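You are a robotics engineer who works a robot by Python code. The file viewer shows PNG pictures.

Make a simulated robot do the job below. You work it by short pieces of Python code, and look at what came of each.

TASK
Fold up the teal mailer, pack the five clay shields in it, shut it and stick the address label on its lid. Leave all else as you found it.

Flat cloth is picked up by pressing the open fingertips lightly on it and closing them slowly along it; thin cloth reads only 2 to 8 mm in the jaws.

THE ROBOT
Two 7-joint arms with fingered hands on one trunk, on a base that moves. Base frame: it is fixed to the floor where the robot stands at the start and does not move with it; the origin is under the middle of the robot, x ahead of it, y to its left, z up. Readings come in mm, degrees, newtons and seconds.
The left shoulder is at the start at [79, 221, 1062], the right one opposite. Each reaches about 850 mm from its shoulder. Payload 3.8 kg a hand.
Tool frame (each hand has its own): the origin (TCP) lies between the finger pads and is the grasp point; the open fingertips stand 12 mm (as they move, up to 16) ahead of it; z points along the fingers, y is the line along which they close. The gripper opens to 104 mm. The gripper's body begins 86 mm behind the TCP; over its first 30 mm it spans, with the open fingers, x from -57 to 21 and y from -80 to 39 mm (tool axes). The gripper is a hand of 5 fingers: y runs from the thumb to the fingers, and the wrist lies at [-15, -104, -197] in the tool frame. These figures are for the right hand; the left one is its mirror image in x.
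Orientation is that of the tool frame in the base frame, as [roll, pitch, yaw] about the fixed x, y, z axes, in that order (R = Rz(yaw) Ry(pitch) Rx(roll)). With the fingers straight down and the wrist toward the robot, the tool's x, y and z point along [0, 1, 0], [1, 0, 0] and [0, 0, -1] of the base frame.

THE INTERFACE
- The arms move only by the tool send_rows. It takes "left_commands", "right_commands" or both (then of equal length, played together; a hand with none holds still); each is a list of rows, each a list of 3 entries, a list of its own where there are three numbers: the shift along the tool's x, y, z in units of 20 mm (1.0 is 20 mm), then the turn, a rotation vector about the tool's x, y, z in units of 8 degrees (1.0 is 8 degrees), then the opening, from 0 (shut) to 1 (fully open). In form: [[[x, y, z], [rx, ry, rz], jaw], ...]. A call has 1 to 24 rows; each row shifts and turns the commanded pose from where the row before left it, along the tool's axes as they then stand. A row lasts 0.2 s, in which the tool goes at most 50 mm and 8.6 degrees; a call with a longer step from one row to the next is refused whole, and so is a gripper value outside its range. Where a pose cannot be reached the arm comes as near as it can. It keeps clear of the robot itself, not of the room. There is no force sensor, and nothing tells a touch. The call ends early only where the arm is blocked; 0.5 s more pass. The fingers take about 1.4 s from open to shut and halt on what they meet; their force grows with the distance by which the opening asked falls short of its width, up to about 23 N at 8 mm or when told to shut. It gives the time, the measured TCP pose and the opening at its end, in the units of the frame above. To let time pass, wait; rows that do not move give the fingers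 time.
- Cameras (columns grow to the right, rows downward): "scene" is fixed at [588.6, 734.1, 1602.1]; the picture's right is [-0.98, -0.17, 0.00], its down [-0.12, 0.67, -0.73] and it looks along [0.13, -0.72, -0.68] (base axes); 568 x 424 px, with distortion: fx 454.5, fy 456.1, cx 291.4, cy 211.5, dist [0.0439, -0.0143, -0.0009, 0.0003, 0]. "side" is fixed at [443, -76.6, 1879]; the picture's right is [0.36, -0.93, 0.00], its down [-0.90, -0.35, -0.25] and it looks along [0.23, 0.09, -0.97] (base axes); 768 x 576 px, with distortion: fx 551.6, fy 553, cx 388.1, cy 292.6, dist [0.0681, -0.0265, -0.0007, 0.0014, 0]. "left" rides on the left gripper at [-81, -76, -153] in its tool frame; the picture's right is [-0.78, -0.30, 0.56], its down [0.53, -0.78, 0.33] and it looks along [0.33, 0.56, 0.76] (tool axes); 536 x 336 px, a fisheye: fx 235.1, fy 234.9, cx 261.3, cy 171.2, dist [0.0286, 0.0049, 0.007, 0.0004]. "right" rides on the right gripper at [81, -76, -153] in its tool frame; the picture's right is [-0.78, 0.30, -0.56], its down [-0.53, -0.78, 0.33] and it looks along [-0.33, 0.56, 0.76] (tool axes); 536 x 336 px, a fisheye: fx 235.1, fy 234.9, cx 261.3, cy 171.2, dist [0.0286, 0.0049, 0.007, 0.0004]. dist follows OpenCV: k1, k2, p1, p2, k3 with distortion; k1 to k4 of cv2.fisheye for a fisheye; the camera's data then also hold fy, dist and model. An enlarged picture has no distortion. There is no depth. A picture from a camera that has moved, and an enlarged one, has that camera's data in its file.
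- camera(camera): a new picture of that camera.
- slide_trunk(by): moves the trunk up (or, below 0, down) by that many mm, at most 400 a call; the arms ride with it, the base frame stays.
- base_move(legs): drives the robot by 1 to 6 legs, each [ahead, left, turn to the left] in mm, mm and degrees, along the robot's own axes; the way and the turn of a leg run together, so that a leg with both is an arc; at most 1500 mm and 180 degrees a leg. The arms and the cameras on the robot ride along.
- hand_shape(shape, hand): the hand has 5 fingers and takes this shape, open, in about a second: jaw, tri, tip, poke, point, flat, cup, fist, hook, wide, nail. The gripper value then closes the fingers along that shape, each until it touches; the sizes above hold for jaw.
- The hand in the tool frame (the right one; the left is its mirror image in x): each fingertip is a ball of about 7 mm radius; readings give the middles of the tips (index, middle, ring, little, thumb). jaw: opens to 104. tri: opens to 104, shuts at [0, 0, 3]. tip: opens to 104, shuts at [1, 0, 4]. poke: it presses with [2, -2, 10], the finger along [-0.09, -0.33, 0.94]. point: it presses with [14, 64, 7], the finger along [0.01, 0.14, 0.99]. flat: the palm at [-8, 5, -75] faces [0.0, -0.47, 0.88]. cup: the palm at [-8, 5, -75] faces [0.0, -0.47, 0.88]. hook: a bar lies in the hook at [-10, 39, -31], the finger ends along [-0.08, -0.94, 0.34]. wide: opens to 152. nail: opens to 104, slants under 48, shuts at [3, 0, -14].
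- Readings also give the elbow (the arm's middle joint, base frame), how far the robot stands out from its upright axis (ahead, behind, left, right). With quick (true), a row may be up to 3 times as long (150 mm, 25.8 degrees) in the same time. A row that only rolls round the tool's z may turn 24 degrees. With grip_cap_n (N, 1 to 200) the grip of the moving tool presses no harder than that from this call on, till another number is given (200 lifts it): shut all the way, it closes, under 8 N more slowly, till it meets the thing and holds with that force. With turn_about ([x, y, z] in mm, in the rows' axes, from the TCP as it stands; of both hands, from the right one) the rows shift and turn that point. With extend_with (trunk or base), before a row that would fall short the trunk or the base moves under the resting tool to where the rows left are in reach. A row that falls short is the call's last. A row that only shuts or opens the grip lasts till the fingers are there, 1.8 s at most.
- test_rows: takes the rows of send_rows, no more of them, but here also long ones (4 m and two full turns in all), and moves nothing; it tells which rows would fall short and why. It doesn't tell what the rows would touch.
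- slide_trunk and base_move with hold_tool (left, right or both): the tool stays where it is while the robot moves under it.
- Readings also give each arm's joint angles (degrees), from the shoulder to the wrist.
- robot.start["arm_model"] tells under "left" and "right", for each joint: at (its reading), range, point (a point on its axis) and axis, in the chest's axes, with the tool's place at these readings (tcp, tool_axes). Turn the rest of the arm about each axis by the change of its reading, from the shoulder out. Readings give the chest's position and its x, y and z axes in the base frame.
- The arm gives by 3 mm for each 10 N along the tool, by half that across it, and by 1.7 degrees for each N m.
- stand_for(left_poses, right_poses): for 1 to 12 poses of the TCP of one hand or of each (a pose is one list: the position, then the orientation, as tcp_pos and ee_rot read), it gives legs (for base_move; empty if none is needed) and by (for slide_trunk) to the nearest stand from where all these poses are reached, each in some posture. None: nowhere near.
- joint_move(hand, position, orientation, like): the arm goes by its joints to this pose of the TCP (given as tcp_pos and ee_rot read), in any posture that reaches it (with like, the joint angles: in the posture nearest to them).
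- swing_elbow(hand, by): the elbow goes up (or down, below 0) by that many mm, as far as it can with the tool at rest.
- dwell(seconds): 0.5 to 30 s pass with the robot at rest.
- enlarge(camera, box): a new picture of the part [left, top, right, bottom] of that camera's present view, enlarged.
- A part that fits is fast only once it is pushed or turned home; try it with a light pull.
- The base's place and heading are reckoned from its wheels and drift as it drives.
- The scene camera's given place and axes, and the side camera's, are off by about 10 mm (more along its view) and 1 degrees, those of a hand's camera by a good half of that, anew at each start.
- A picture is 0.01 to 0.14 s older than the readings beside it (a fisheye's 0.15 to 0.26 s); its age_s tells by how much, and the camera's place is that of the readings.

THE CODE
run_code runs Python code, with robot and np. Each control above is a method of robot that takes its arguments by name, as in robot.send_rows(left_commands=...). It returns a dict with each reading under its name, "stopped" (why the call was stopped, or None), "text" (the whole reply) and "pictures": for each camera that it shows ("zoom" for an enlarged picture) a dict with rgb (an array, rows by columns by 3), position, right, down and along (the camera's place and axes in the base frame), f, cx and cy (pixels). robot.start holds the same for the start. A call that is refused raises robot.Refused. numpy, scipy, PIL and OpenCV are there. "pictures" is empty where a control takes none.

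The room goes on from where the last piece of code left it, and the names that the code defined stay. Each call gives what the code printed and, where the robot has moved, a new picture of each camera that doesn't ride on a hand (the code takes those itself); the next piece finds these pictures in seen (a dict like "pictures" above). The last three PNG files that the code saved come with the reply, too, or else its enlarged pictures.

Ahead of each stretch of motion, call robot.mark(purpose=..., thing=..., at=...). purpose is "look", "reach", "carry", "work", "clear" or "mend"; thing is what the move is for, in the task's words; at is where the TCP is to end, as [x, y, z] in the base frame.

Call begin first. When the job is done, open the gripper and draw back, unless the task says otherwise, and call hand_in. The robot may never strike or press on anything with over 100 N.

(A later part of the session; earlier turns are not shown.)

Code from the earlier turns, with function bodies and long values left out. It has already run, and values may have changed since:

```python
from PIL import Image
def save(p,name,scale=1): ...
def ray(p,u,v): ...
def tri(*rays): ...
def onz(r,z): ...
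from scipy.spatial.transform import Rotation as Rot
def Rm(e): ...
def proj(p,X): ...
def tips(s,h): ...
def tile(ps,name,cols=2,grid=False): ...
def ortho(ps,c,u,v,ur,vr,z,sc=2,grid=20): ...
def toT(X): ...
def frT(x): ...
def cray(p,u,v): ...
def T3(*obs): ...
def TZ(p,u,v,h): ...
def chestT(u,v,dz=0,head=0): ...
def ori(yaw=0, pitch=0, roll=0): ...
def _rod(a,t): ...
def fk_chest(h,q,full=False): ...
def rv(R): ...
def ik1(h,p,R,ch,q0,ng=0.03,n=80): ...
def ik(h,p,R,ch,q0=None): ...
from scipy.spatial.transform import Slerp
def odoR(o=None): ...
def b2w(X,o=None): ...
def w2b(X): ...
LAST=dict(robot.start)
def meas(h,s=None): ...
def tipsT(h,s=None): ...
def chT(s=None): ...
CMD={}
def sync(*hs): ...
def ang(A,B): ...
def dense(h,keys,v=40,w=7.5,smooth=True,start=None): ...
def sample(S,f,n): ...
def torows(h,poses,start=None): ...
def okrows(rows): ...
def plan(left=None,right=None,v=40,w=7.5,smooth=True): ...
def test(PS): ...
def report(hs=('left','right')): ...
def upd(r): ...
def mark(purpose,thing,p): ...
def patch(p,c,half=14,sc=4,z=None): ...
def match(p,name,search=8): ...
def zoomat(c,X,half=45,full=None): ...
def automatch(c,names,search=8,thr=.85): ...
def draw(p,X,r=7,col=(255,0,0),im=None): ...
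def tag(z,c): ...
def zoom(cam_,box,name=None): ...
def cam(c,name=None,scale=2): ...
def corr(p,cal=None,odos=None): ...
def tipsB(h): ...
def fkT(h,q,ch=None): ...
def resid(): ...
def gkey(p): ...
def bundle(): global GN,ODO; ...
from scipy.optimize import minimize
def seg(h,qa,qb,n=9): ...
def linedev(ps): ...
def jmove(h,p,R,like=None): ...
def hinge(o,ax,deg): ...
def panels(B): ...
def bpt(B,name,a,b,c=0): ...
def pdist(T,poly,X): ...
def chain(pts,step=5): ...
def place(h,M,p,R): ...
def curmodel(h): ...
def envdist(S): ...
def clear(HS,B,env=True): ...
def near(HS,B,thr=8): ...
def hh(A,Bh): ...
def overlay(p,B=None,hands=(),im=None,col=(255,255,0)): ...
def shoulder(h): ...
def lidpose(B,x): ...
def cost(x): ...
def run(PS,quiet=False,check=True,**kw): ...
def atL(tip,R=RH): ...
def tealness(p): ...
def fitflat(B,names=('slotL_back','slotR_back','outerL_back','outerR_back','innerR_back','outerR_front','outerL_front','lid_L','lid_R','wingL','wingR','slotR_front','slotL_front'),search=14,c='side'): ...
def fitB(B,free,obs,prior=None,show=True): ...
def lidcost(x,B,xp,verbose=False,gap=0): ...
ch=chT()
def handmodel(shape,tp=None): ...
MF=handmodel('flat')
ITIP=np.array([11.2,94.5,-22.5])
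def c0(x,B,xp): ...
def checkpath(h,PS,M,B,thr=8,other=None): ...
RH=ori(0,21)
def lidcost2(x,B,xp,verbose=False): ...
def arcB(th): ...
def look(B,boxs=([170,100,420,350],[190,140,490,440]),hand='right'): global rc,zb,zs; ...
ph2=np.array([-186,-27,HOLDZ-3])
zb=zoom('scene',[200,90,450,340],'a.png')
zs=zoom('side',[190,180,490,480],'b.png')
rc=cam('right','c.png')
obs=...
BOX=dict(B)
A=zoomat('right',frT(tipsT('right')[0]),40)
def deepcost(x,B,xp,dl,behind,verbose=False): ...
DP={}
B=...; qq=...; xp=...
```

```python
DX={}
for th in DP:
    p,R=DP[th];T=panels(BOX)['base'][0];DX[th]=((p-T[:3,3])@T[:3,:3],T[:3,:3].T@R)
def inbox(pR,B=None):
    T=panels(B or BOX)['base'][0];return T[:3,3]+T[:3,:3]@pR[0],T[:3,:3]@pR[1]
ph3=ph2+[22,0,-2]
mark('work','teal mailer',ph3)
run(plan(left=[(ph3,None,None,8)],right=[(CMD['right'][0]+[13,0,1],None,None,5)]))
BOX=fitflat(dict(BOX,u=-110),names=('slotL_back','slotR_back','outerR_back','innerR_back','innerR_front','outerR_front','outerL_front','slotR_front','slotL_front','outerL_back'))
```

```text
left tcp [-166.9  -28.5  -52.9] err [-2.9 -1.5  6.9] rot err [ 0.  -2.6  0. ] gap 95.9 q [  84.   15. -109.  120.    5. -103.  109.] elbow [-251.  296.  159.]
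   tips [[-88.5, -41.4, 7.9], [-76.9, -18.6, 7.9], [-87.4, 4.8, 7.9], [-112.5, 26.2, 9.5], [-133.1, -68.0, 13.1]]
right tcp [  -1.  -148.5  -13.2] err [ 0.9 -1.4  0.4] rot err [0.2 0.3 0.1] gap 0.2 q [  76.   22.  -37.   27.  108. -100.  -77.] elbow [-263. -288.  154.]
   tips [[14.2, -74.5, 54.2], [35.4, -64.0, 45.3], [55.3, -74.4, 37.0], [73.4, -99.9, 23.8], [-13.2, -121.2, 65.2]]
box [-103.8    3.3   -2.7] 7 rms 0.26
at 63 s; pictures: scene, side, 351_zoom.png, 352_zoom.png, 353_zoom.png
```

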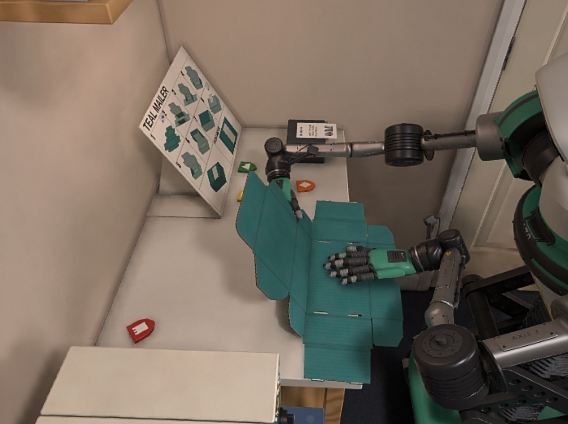

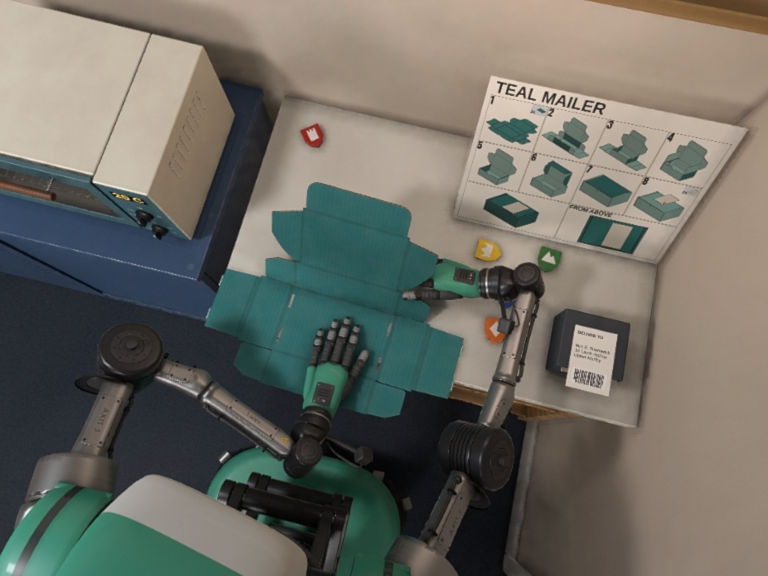

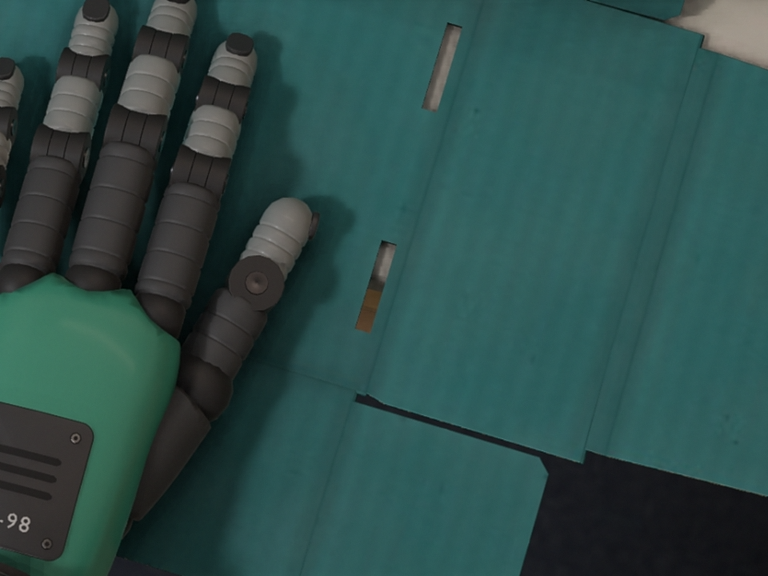

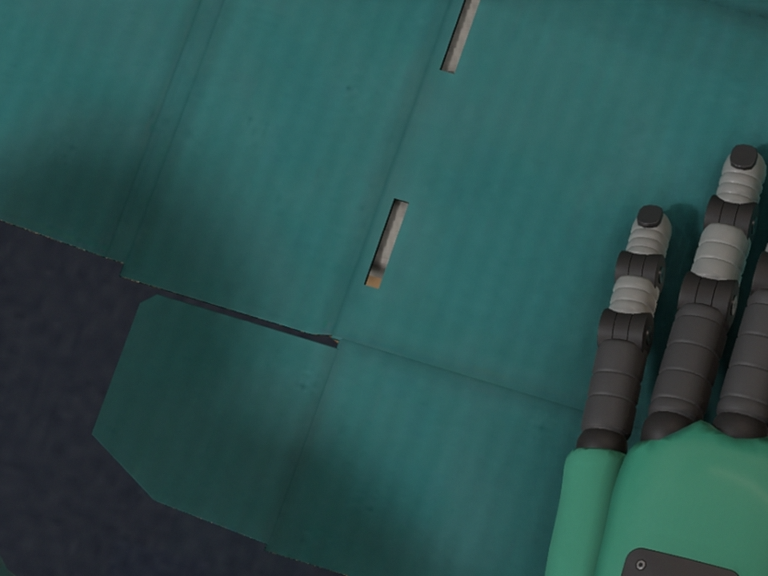

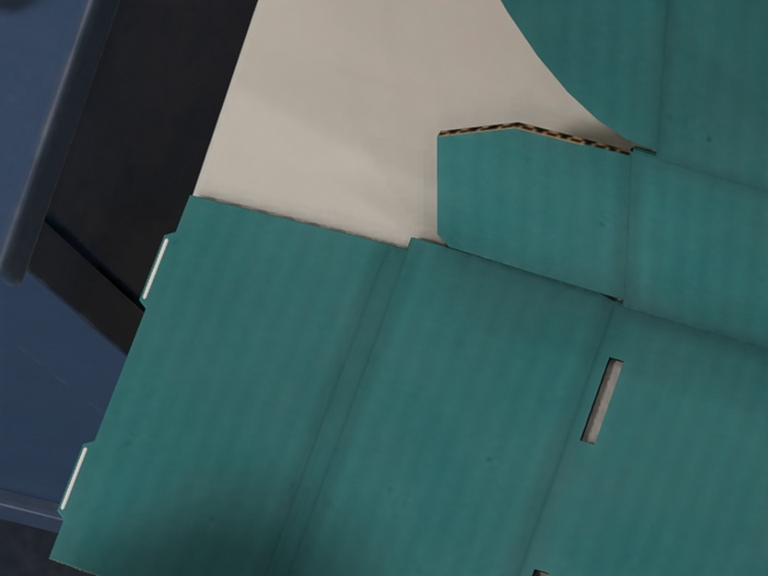

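```python
look(BOX,([190,90,440,340],[190,160,490,460]))
```

```text
at 63 s; pictures: a.png, b.png, c.png
```

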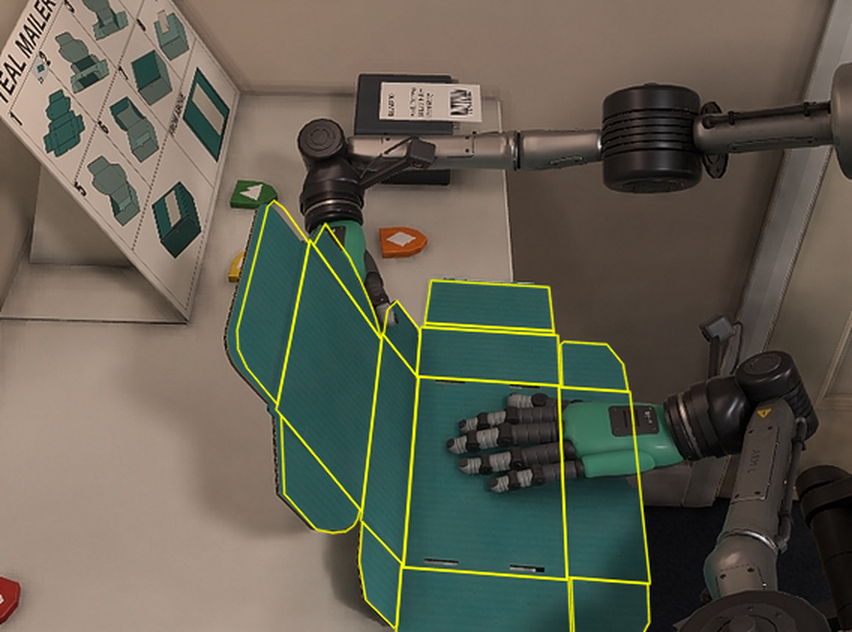

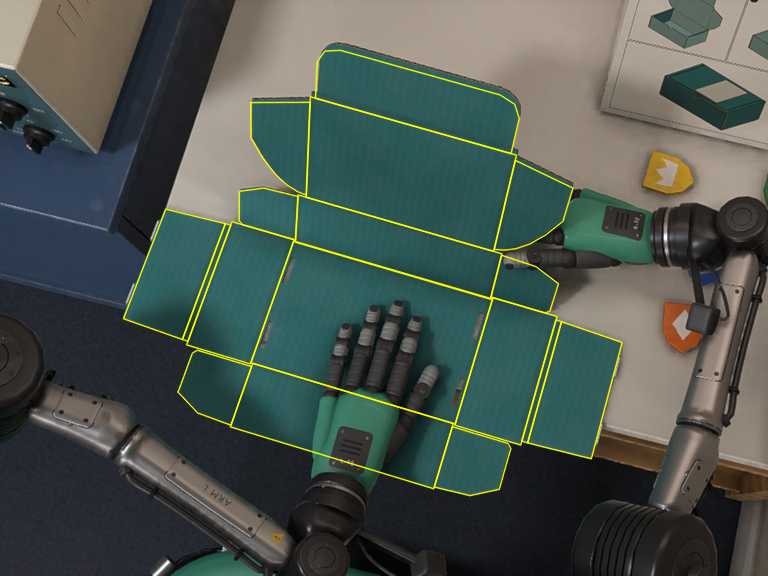

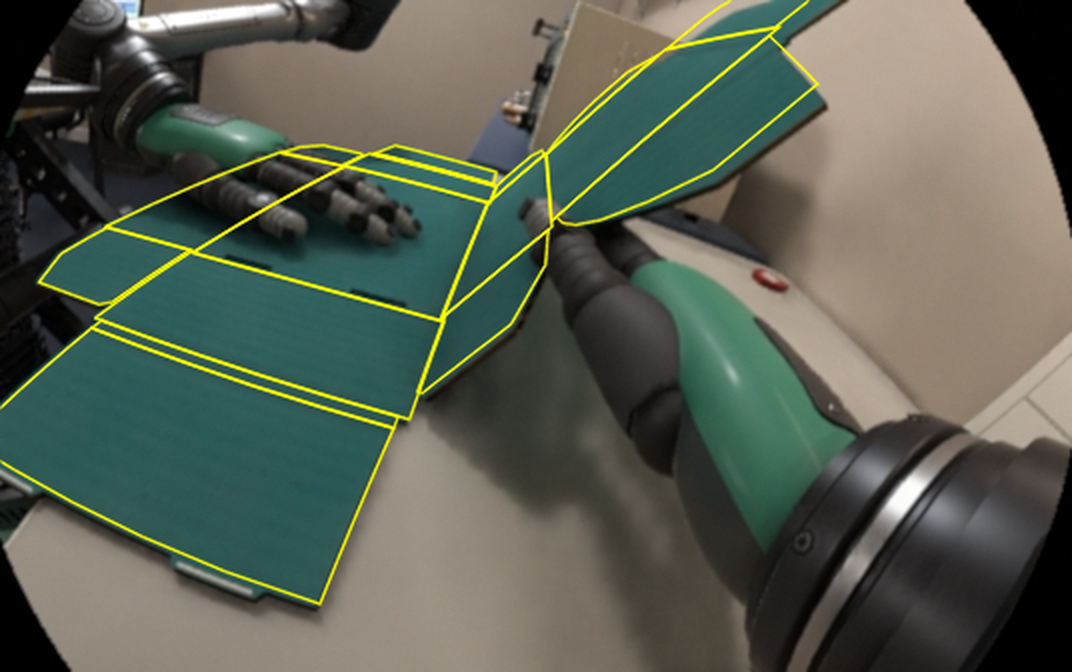

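```python
mark('work','teal mailer',inbox(DX[175])[0])
run(plan(right=[inbox(DX[th]) for th in(75,90,105,120,135)],v=14,w=5))
pl=CMD['left'][0]+[-62,0,9]
run(plan(left=[(CMD['left'][0]+[-2,0,10],None,None,6),(pl,None,None,20)]),quiet=True)
run(plan(right=[inbox(DX[th]) for th in(150,163,175)],v=10,w=5))
zb=zoom('scene',[240,140,490,390],'a.png');zs=zoom('side',[180,220,480,520],'b.png');rc=cam('right','c.png')
```

```text
right tcp [ -30.1 -161.3    6.7] err [ 0.2 -0.9  2.2] rot err [ 0.4  0.3 -0.6] gap 95.8 q [  78.   27.  -46.   50.   99. -109.  -94.] elbow [-267. -310.  163.]
   tips [[-80.1, -85.7, 46.2], [-67.4, -65.4, 42.9], [-43.7, -63.5, 44.7], [-12.1, -74.7, 48.6], [-85.5, -137.2, 64.5]]
right tcp [ -49.3 -157.4  -25.7] err [1.7 1.7 0.9] rot err [ 0.8  0.6 -0.7] gap 0.0 q [  69.   35.  -46.   66.  100. -100.  -94.] elbow [-299. -348.  134.]
   tips [[-105.1, -78.6, 15.2], [-90.1, -61.6, 6.4], [-66.7, -59.8, 10.8], [-35.8, -72.4, 17.1], [-110.7, -133.4, 25.6]]
at 70 s; pictures: scene, side, a.png, b.png, c.png
```

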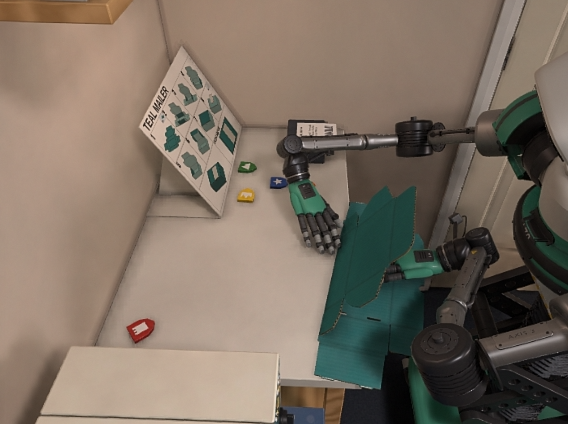

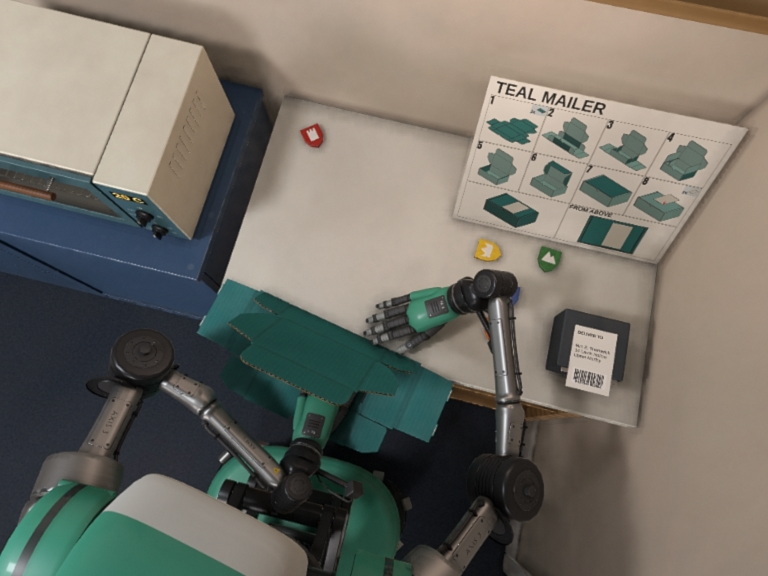

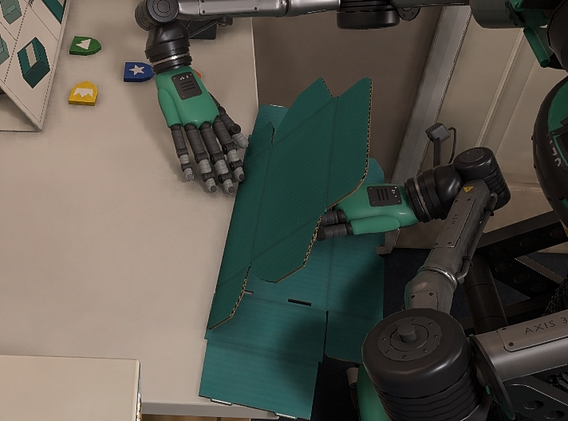

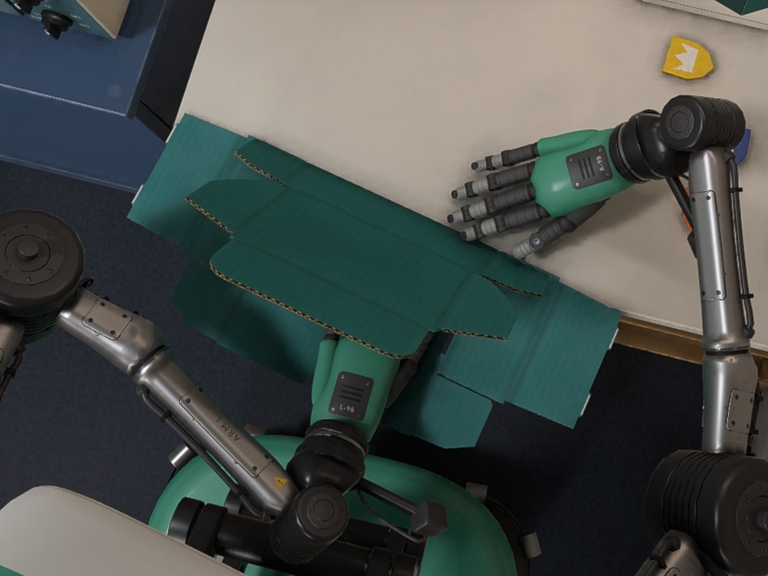

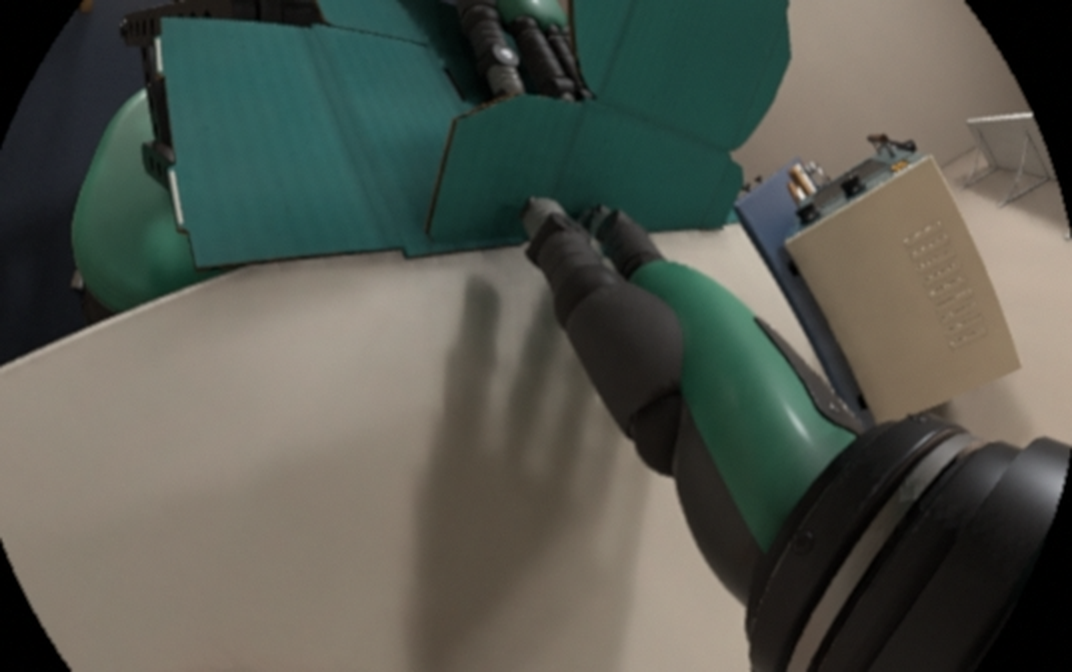

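```python
obs=[(zs,'wingL',236.5,155,186,198),(zs,'wingR',236.5,-155,506,338),(zs,'ebL',115.5,168,235,151),(zs,'ebR',115.5,-168,543,295),(zs,'inL',61,247.5,188,113),(zs,'inL',-61,247.5,126,218),(zs,'inR',61,-247.5,620,312),(zs,'inR',-61,-247.5,573,429),(zs,'outR',-68,-176.5,500,401),(zb,'wingR',236.5,-155,322,78),(zb,'wingL',236.5,155,302,265),(zb,'ebL',115.5,168,233,316),(zb,'base',-35,102,299,302),(zb,'inL',61,247.5,198,395),(zb,'outL',68,176.5,206,339),(rc,'inR',61,-247.5,196/2,268/2),(rc,'inR',-61,-247.5,161/2,18/2),(rc,'outR',68,-176.5,407/2,256/2),(rc,'ebR',115.5,-168,456/2,119/2),(rc,'ebR',74,-168,428/2,231/2)]
B=fitB(dict(BOX,u=-155,yaw=-14,back=125,lid=0,wingR=-8),['u','v','yaw','tilt','back','lid','wingR'],obs,prior={'tilt':10,'lid':5})
print(near(place('right',MF,*meas('right')),B,8),near(place('left',MF,*meas('left')),B,14))
T=panels(B)['base'][0]
for h in('left','right'): print(h,np.round((tipsT(h)-T[:3,3])@T[:3,:3]).tolist())
report()
lc=cam('left','c.png');Image.fromarray(overlay(zb,B)).resize((852,632),Image.LANCZOS).save('a.png');Image.fromarray(overlay(zs,B)).save('b.png')
```

```text
{'u': -156.7, 'v': 8.4, 'yaw': -10.8, 'tilt': 0.5, 'back': 122.5, 'lid': 0.5, 'wingR': -6.3} res [ 0.4 -0.5  0.9  1.6 -0.5  1.3  0.4 -0.6 -3.2 -0.2  1.3 -0.1  2.3  1.3
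  0.3 -0.8  4.   2.6 -0.4 -0.6  0.4  0.7 -2.3  2.  -0.   1.9  0.1  0.9
 -2.4 -0.3  0.5 -0.8 -0.3 -0.   0.4 -0.6  0.  -0.9  0.6 -0.2]
{'index/back': -3.0, 'index/base': -2.0, 'middle/table': -1.8, 'index/table': -0.4, 'ring/table': 3.3, 'middle/base': 4.9, 'middle/back': 4.9, 'thumb/ebR': 6.8} {'index/base': -1.7, 'middle/base': -1.0, 'little/base': -0.0, 'middle/table': 1.1, 'ring/base': 1.1, 'index/table': 1.8, 'ring/table': 3.5, 'thumb/base': 5.7, 'thumb/front': 9.7}
left [[19.0, -45.0, 9.0], [25.0, -20.0, 8.0], [14.0, 0.0, 10.0], [-17.0, 17.0, 12.0], [-19.0, -80.0, 16.0]]
right [[67.0, -76.0, 14.0], [79.0, -56.0, 5.0], [101.0, -50.0, 9.0], [134.0, -57.0, 15.0], [72.0, -131.0, 24.0]]
left tcp [-226.4  -27.1  -48.4] err [-0.4 -0.1  2.4] rot err [-0.1 -0.9  0.1] gap 95.9 q [  81.   13. -110.  127.    4. -112.  111.] elbow [-255.  281.  140.]
   tips [[-146.2, -39.7, 10.1], [-135.8, -16.2, 8.7], [-143.4, 6.3, 10.8], [-170.2, 27.8, 12.3], [-190.6, -66.4, 16.6]]
right tcp [ -49.3 -157.4  -25.7] err [1.7 1.7 0.9] rot err [ 0.8  0.6 -0.7] gap 0.0 q [  69.   35.  -46.   66.  100. -100.  -94.] elbow [-299. -348.  134.]
   tips [[-105.1, -78.6, 15.2], [-90.1, -61.6, 6.4], [-66.7, -59.8, 10.8], [-35.8, -72.4, 17.1], [-110.7, -133.4, 25.6]]
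at 70 s; pictures: c.png, a.png, b.png
```

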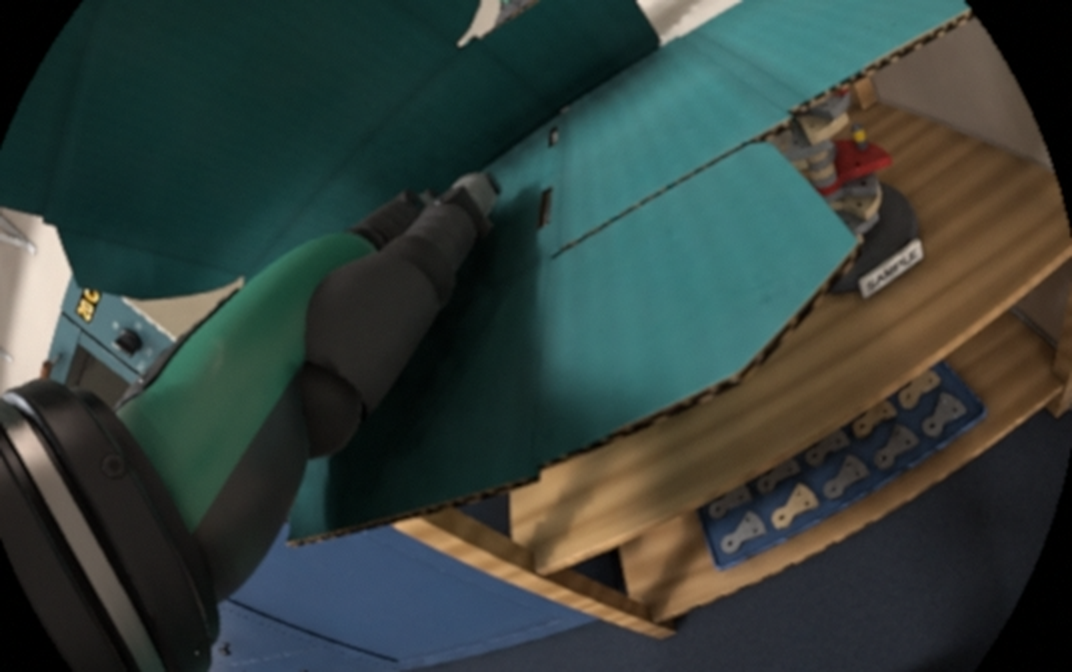

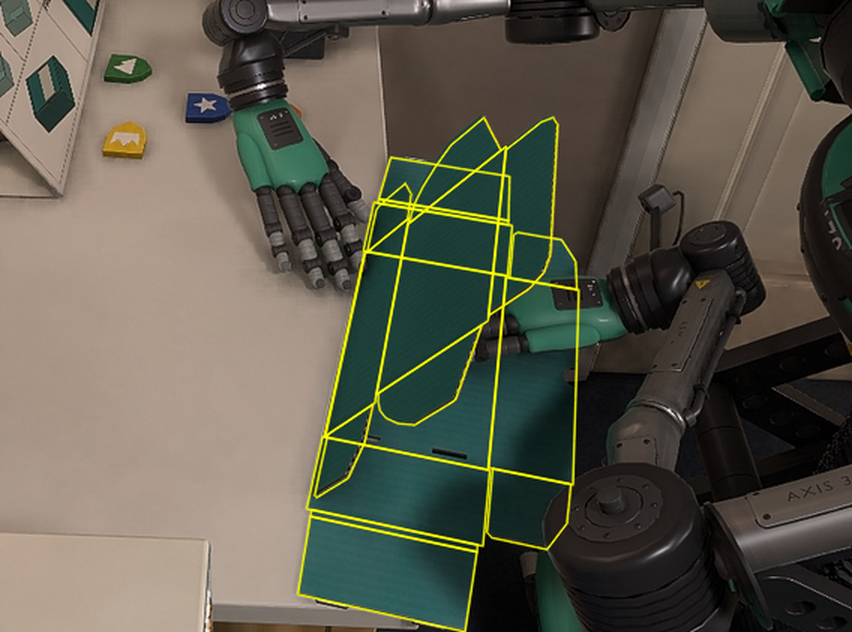

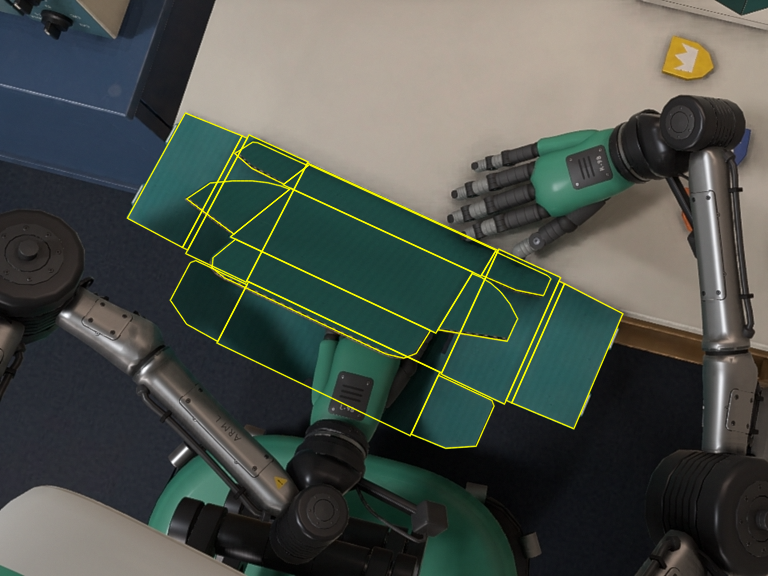

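```python
BOX=dict(B,tilt=0)
LM=np.array([10.7,105.8,-19.1])
def holdL(u,v,yaw,z=-3.5,pitch=21): R=ori(yaw,pitch);return np.array([u,v,z])-R@LM,R
print(CMD['left'][0]+CMD['left'][1]@LM, ph3+RH@LM)
Bt=dict(BOX,u=-108,v=3,yaw=0)
pr,Rr=inbox(DX[75],Bt);pr=pr+[28,-4,0]
mark('mend','teal mailer',holdL(-70,-18,12)[0])
run(plan(left=[holdL(-124,-16,0,-4)+(None,5)]))
PS=plan(left=[holdL(-68,-18,12,-4.5)+(None,7)],right=[(CMD['right'][0]+[30,0,14],None),(CMD['right'][0]+[70,4,24],ori(110,12,10)),(pr,Rr)],v=16)
run(PS)
zb=zoom('scene',[200,90,450,340],'a.png');zs=zoom('side',[190,180,490,480],'b.png');rc=cam('right','c.png')
```

```text
[-134.1  -16.3    4.9] [-72.1 -16.3  -4.1]
left tcp [-217.7  -27.4  -54.9] err [-1.8 -0.7  4.8] rot err [-0.1 -2.2  0.3] gap 95.9 q [  82.   12. -112.  125.    3. -111.  112.] elbow [-255.  282.  141.]
   tips [[-138.5, -38.2, 8.6], [-126.9, -16.9, 6.8], [-137.2, 6.1, 8.0], [-162.3, 28.6, 7.8], [-183.2, -66.6, 10.9]]
NOT RUN: right hand would fall short: row 6, 7 (row 6: the arm is stretched; short by 7.0 mm and 2.0 degrees; the last pose is in reach with the trunk moved by -100.0 mm; with extend_with the robot looks for a place from which the rows are in reach)
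left fingertips at the last pose, as now bent (base frame): [[632.0, 37.0, 800.0], [637.0, 62.0, 798.0], [620.0, 81.0, 799.0], [589.0, 93.0, 800.0], [599.0, -4.0, 804.0]]
right fingertips at the last pose, as now bent (base frame): [[717.0, 16.0, 854.0], [733.0, 30.0, 843.0], [757.0, 26.0, 836.0], [783.0, 4.0, 831.0], [703.0, -34.0, 872.0]]
Traceback (most recent call last):
  File "code70", line 11, in <module>
    run(PS)
    ~~~^^^^
  File "code34", line 8, in run
    if 'every row is in reach' not in t: print('NOT RUN:',t);raise RuntimeError('reach')
                                                             ^^^^^^^^^^^^^^^^^^^^^^^^^^^
RuntimeError: reach
at 71 s; pictures: scene, side
```

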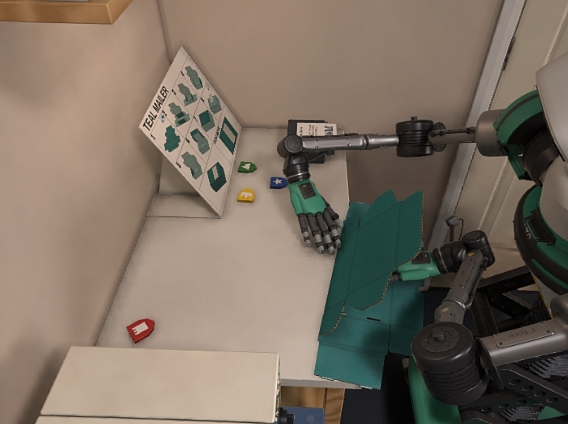

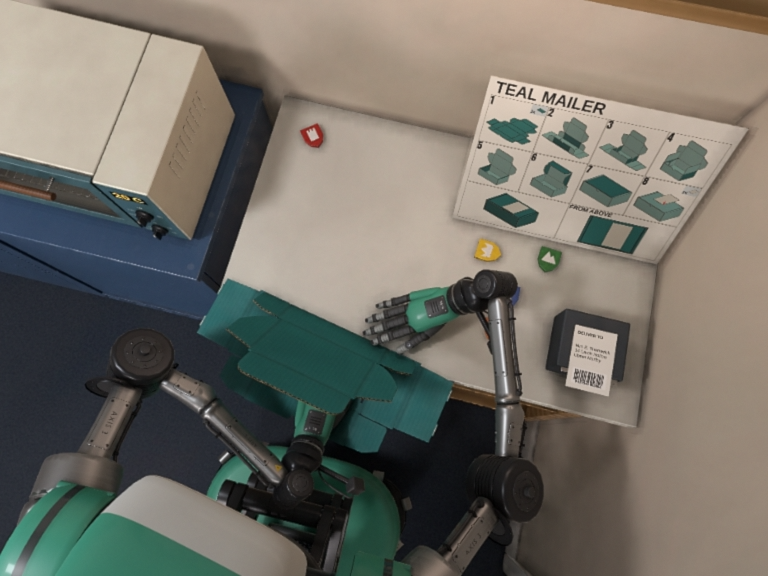

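```python
Rr=ori(86,20,18);pr=np.array([8,-84,52.])-Rr@ITIP
print(ik('right',pr,Rr,ch,LAST['right_joint angles'])[:2])
PS=plan(left=[holdL(-68,-18,12,-4.5)+(None,7)],right=[(CMD['right'][0]+[24,0,10],ori(113,9,3)),(CMD['right'][0]+[44,2,14],ori(100,14,10)),(pr,Rr)],v=16)
for p,R,j in PS['right']: print(np.round(p+R@ITIP),end=' ')
run(PS)
zb=zoom('scene',[200,90,450,340],'a.png');zs=zoom('side',[190,180,490,480],'b.png');rc=cam('right','c.png')
```

```text
(array([ 73.2,  30.8, -42.6,  45.4, 109.6, -94.1, -70.2]), (np.float64(2.92619408270042e-13), np.float64(0.0)))
[-98. -84.   9.] [-84. -82.  16.] [-71. -80.  21.] [-57. -78.  25.] [-43. -75.  28.] [-30. -73.  32.] [-21. -73.  36.] [-12. -74.  40.] [ -3. -77.  45.] [  5. -82.  50.] [  8. -84.  52.] left tcp [-156.2  -49.   -53.7] err [-0.5 -1.5  6.5] rot err [ 0.3 -2.3  0.1] gap 0.1 q [  80.    6. -104.  109.    8. -112.  112.] elbow [-253.  246.  138.]
   tips [[-76.2, -44.5, 13.2], [-70.6, -18.9, 7.7], [-83.6, 0.5, 7.9], [-114.3, 16.9, 9.0], [-114.5, -80.3, 12.2]]
right tcp [  -2.4 -163.5   -1.9] err [1.1 1.  0.4] rot err [-0.  -0.1  0.2] gap 0.0 q [ 72.  29. -38.  45. 106. -96. -70.] elbow [-282. -321.  145.]
   tips [[9.0, -82.5, 55.0], [30.7, -72.0, 47.1], [51.0, -83.4, 41.8], [71.3, -110.1, 34.8], [-19.5, -125.6, 70.6]]
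at 74 s; pictures: scene, side, a.png, b.png, c.png
```

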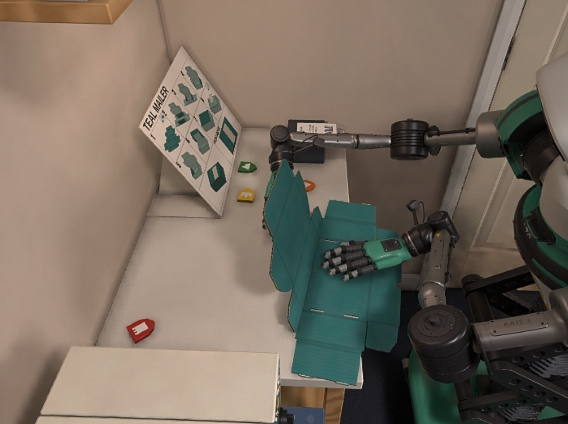

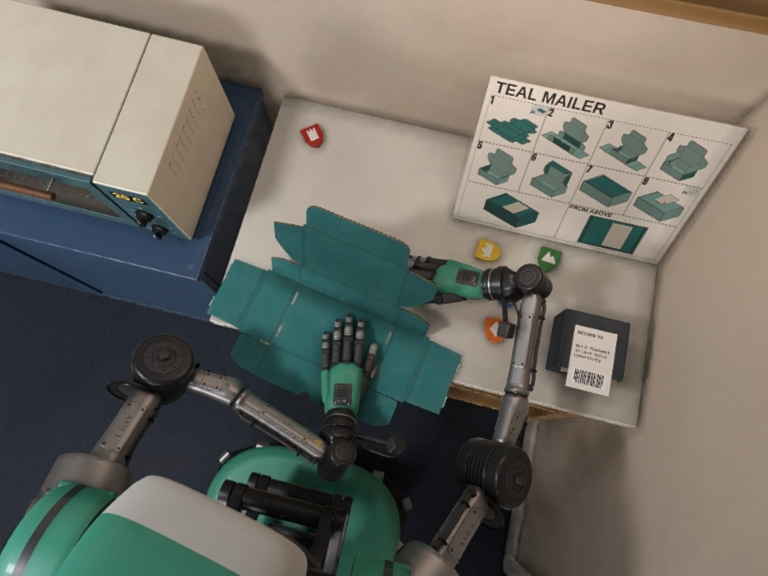

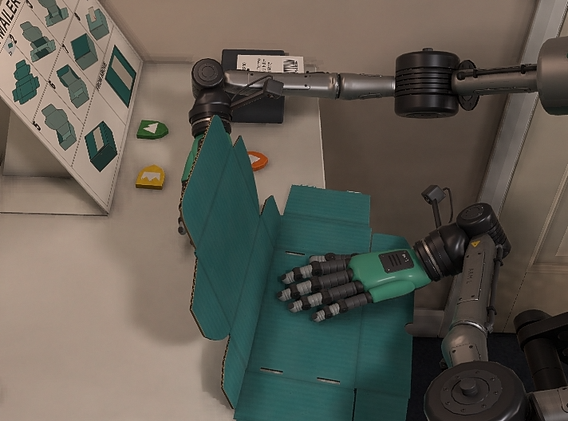

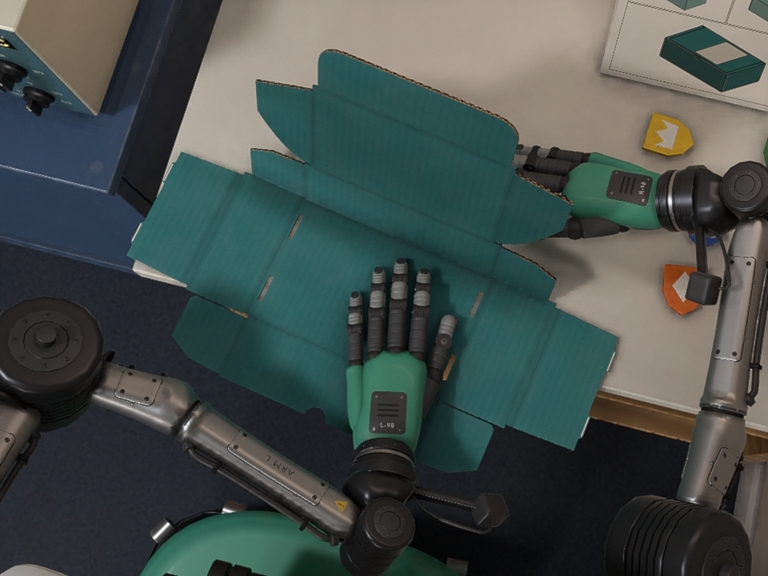

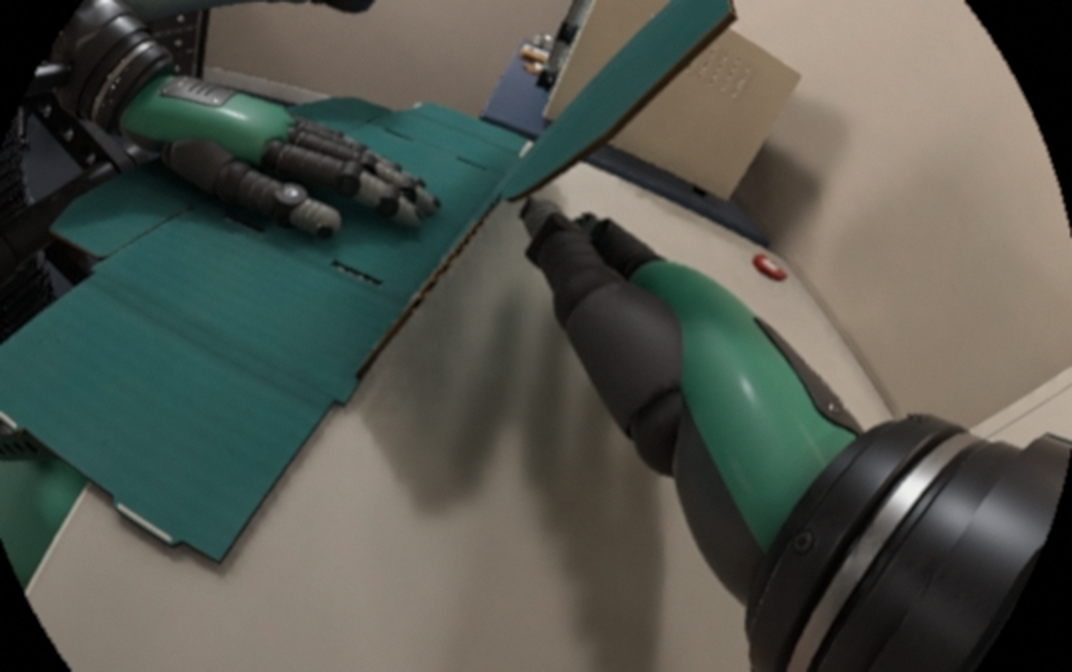

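```python
obs=[(zs,'base',35,-102,476,304),(zs,'base',35,102,296,226),(zs,'base',-35,102,265,288),(zs,'inR',61,-247.5,619,337),(zs,'inR',-61,-247.5,573,450),(zs,'inL',61,247.5,183,152),(zs,'inL',-61,247.5,127,256),(zs,'wingL',236.5,155,256,80),(zs,'ebL',115.5,168,251,148),(zs,'lid',263.5,97.5,312,86),(zs,'wingR',236.5,-155,573,204),(zs,'ebR',115.5,-168,556,281),(rc,'inR',61,-247.5,220/2,561/2),(rc,'wingR',236.5,-155,735/2,16/2),(zb,'wingL',236.5,155,191,308),(zb,'wingL',192,155,205,336),(zb,'ebL',115.5,168,222,381),(zb,'base',-35,102,329,380),(zb,'base',35,102,271,371)]
B=fitB(dict(BOX,u=-115,yaw=-10,back=70,lid=0),['u','v','yaw','back','lid','wingR'],obs)
BOX=dict(B)
print(near(place('right',MF,*meas('right')),B,14));print(LAST['t'])
```

```text
{'u': -108.0, 'v': 3.3, 'yaw': -9.6, 'back': 71.9, 'lid': 0.9, 'wingR': -9.9} res [ 0.6  0.5  0.1  0.9  1.2 -0.2 -0.5  1.   0.3  0.9 -0.8 -0.7  0.5 -1.1
  0.4  0.8 -0.6  1.3  1.2  0.6  0.5 -0.5  1.7 -1.2  0.7  0.8 -2.5  0.3
  0.2  1.9 -0.9  0.6  0.5  8.5 -1.8  2.2  0.1  0.9]
{'thumb/wingR': 5.7, 'thumb/back': 12.7, 'thumb/lid': 12.7, 'thumb/ebR': 13.5}
73.7
at 74 s; pictures: none, as the robot has not moved
```

```python
def mix(a,b,t): return a[0]+(b[0]-a[0])*t,Slerp([0,1],Rot.from_matrix([a[1],b[1]]))(t).as_matrix()
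k142=mix(DX[135],DX[150],.45)
mark('work','teal mailer',inbox(k142)[0])
run(plan(right=[inbox(DX[th]) for th in(90,105,120,135)]+[inbox(k142)],v=16,w=6))
upd(robot.dwell(seconds=9));report()
zb=zoom('scene',[220,120,470,370]);zs=zoom('side',[180,220,480,520])
Bq=dict(BOX,back=133,u=BOX['u']-3)
Image.fromarray(overlay(zb,Bq)).resize((852,632),Image.LANCZOS).save('a.png');Image.fromarray(overlay(zs,Bq)).save('b.png')
```

```text
right tcp [ -57.8 -167.5    1.3] err [ 1.9 -0.5  2.2] rot err [ 1.1  0.6 -0.8] gap 95.9 q [  69.   36.  -42.   67.  102. -103.  -84.] elbow [-304. -352.  137.]
   tips [[-95.0, -84.5, 44.5], [-82.7, -68.2, 38.7], [-58.9, -69.3, 40.4], [-27.8, -85.0, 42.7], [-109.2, -136.6, 60.4]]
left tcp [-155.6  -48.7  -53.1] err [ 0.1 -1.1  7.1] rot err [ 0.5 -2.8  0.2] gap 0.2 q [  80.    5. -104.  109.    7. -112.  112.] elbow [-254.  246.  136.]
   tips [[-77.8, -44.0, 8.8], [-71.6, -18.8, 7.9], [-84.2, 0.8, 7.9], [-113.8, 16.2, 10.1], [-114.4, -80.1, 13.0]]
right tcp [ -59.1 -167.5    0.8] err [ 0.5 -0.4  1.7] rot err [ 1.3  0.6 -1.1] gap 0.0 q [  69.   36.  -42.   67.  102. -103.  -84.] elbow [-303. -352.  138.]
   tips [[-100.2, -86.9, 42.9], [-83.4, -68.2, 38.6], [-59.6, -69.4, 40.2], [-30.7, -85.7, 41.1], [-110.3, -136.5, 60.0]]
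at 86 s; pictures: scene, side, a.png, b.png
```

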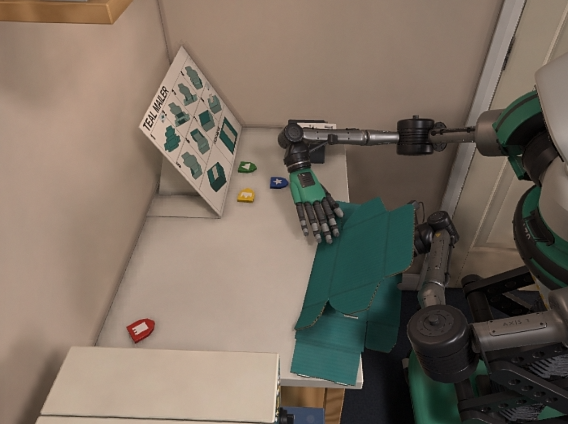

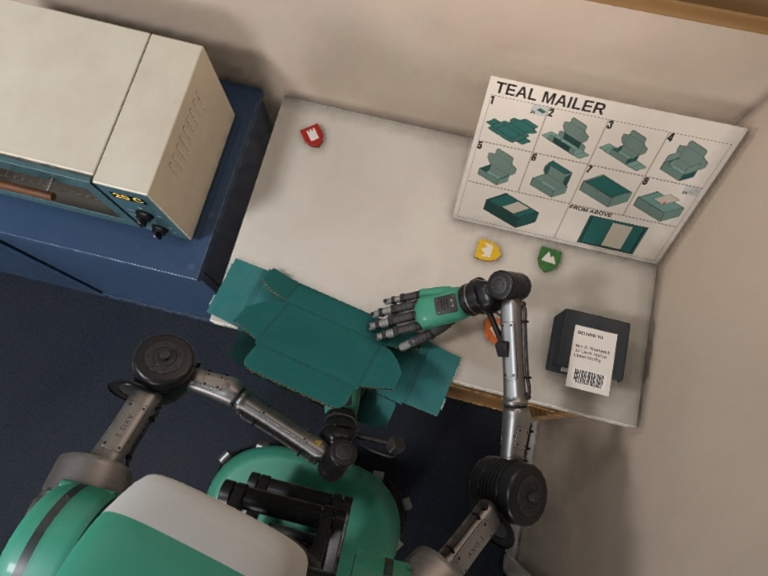

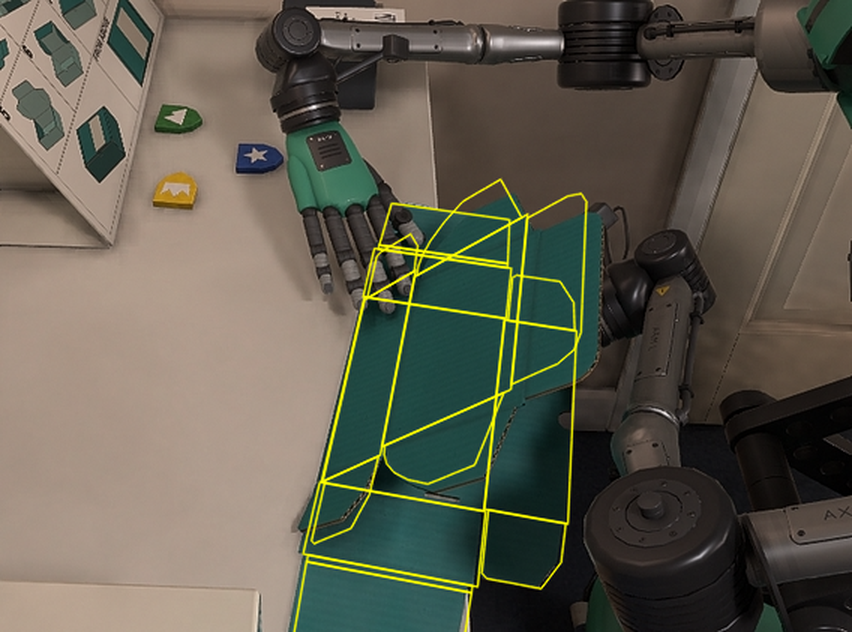

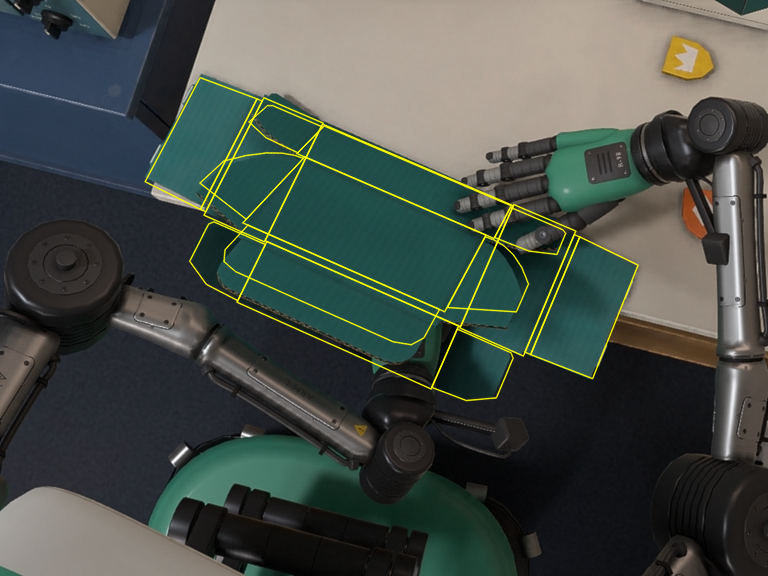

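```python
A=zoom('side',[255,235,335,315],'d.png')
run(plan(right=[inbox(DX[th]) for th in(120,105,90)]+[(pr+[-6,0,0],Rr)],v=16,w=6))
zb=zoom('scene',[200,90,450,340],'a.png');zs=zoom('side',[190,180,490,480],'b.png');save(A,'c.png')
```

```text
right tcp [  -9.5 -165.    -3.2] err [-0.  -0.5 -0.9] rot err [ 0.3 -0.2  0.1] gap 0.0 q [ 70.  31. -38.  48. 107. -95. -69.] elbow [-294. -331.  140.]
   tips [[1.5, -83.5, 53.1], [23.6, -73.7, 46.3], [43.9, -85.1, 41.0], [62.0, -113.2, 34.2], [-25.2, -126.8, 69.1]]
at 88 s; pictures: scene, side, a.png, b.png, c.png
```

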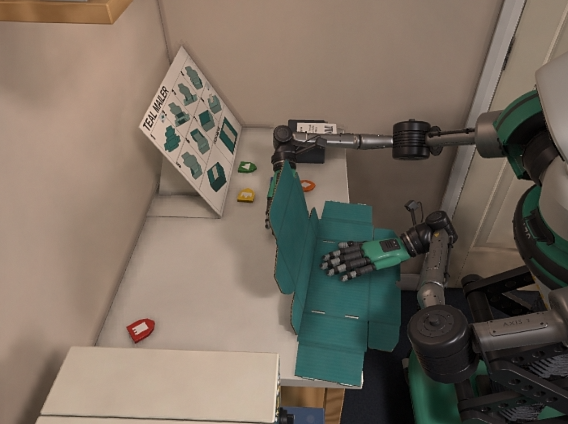

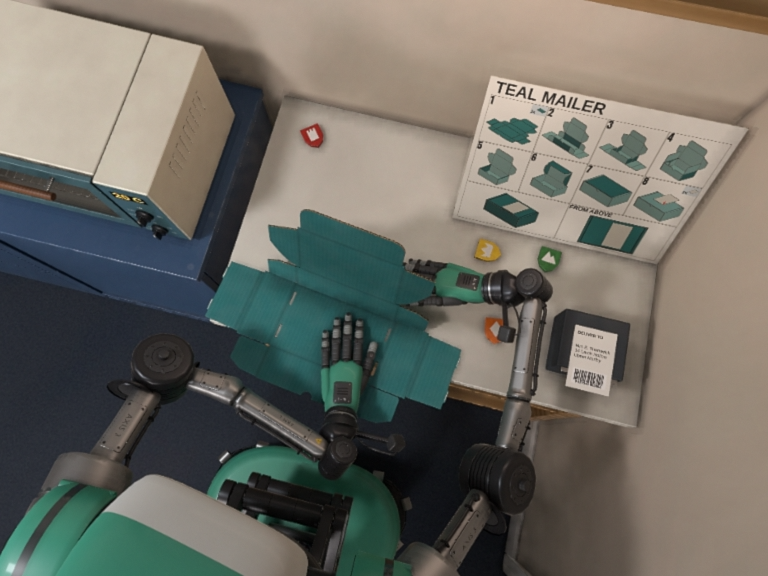

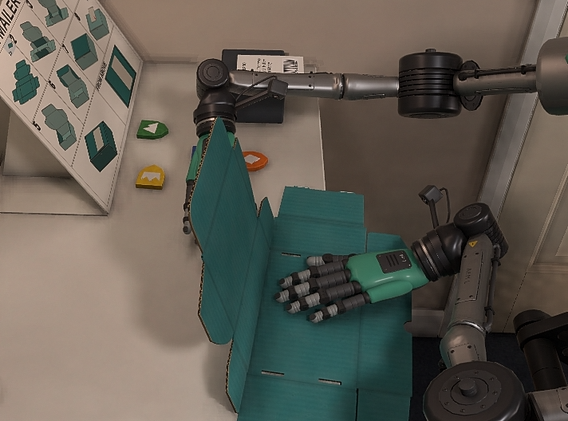

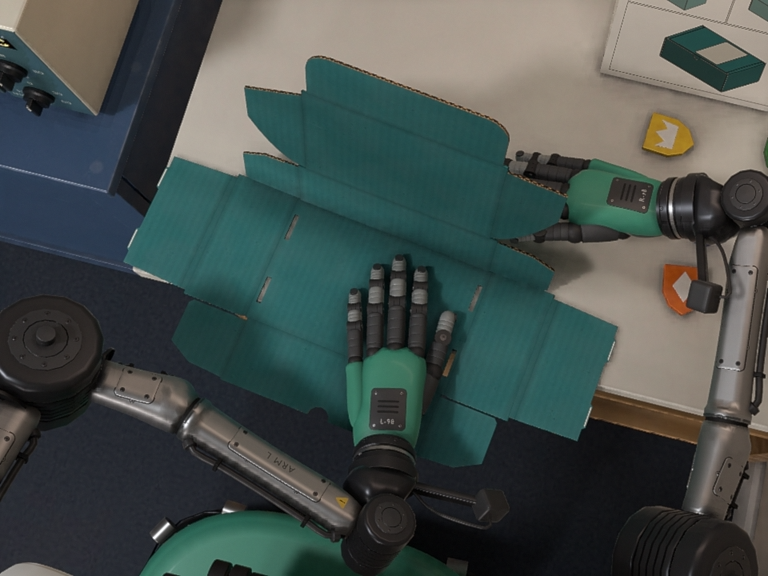

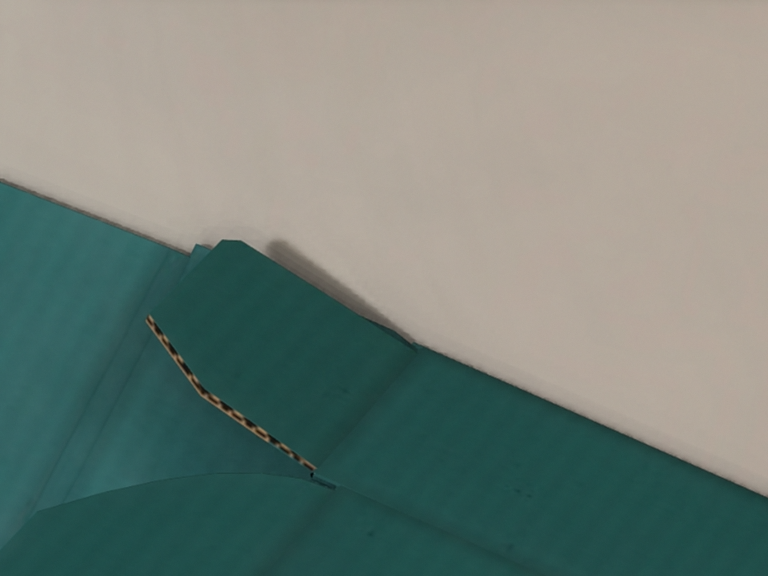

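```python
rc=cam('right','c.png')
obs=[(zs,'base',35,-102,475,299),(zs,'base',35,102,292,226),(zs,'base',-35,102,264,289),(zs,'inR',61,-247.5,618,326),(zs,'inR',-61,-247.5,577,441),(zs,'inL',61,247.5,175,156),(zs,'inL',-61,247.5,124,262),(zs,'wingL',236.5,155,245,86),(zs,'ebL',115.5,168,244,152),(zs,'lid',263.5,97.5,302,90),(zs,'wingR',236.5,-155,567,196),(zs,'ebR',115.5,-168,554,272),(zb,'wingL',236.5,155,199,314),(zb,'wingL',192,155,210,341),(zb,'ebL',115.5,168,227,390),(zb,'base',-35,102,330,381),(zb,'base',35,102,272,374)]
B=fitB(dict(BOX,back=78),['u','v','yaw','back','lid','wingR','ebL','ebR'],obs,prior={'ebL':10,'ebR':10})
BOX=dict(B)
print(near(place('right',MF,*meas('right')),B,14));print(LAST['t'])
```

```text
{'u': -106.0, 'v': 5.3, 'yaw': -7.5, 'back': 74.2, 'lid': 0.1, 'wingR': -11.7, 'ebL': -0.6, 'ebR': 0.1} res [ 0.4 -0.6  0.1  1.5  0.4  0.3  0.1  0.5  0.1 -0.3  0.3  0.   0.1 -0.5
  0.2  0.4 -0.9  0.2  0.3  0.7  0.7  0.1  1.   0.3 -0.7  0.9  0.3  0.4
 -0.6  3.2 -1.   2.1  0.4  0.5]
{'thumb/wingR': -4.1, 'thumb/ebR': 3.8, 'thumb/back': 8.3}
88.5
at 88 s; pictures: c.png
```

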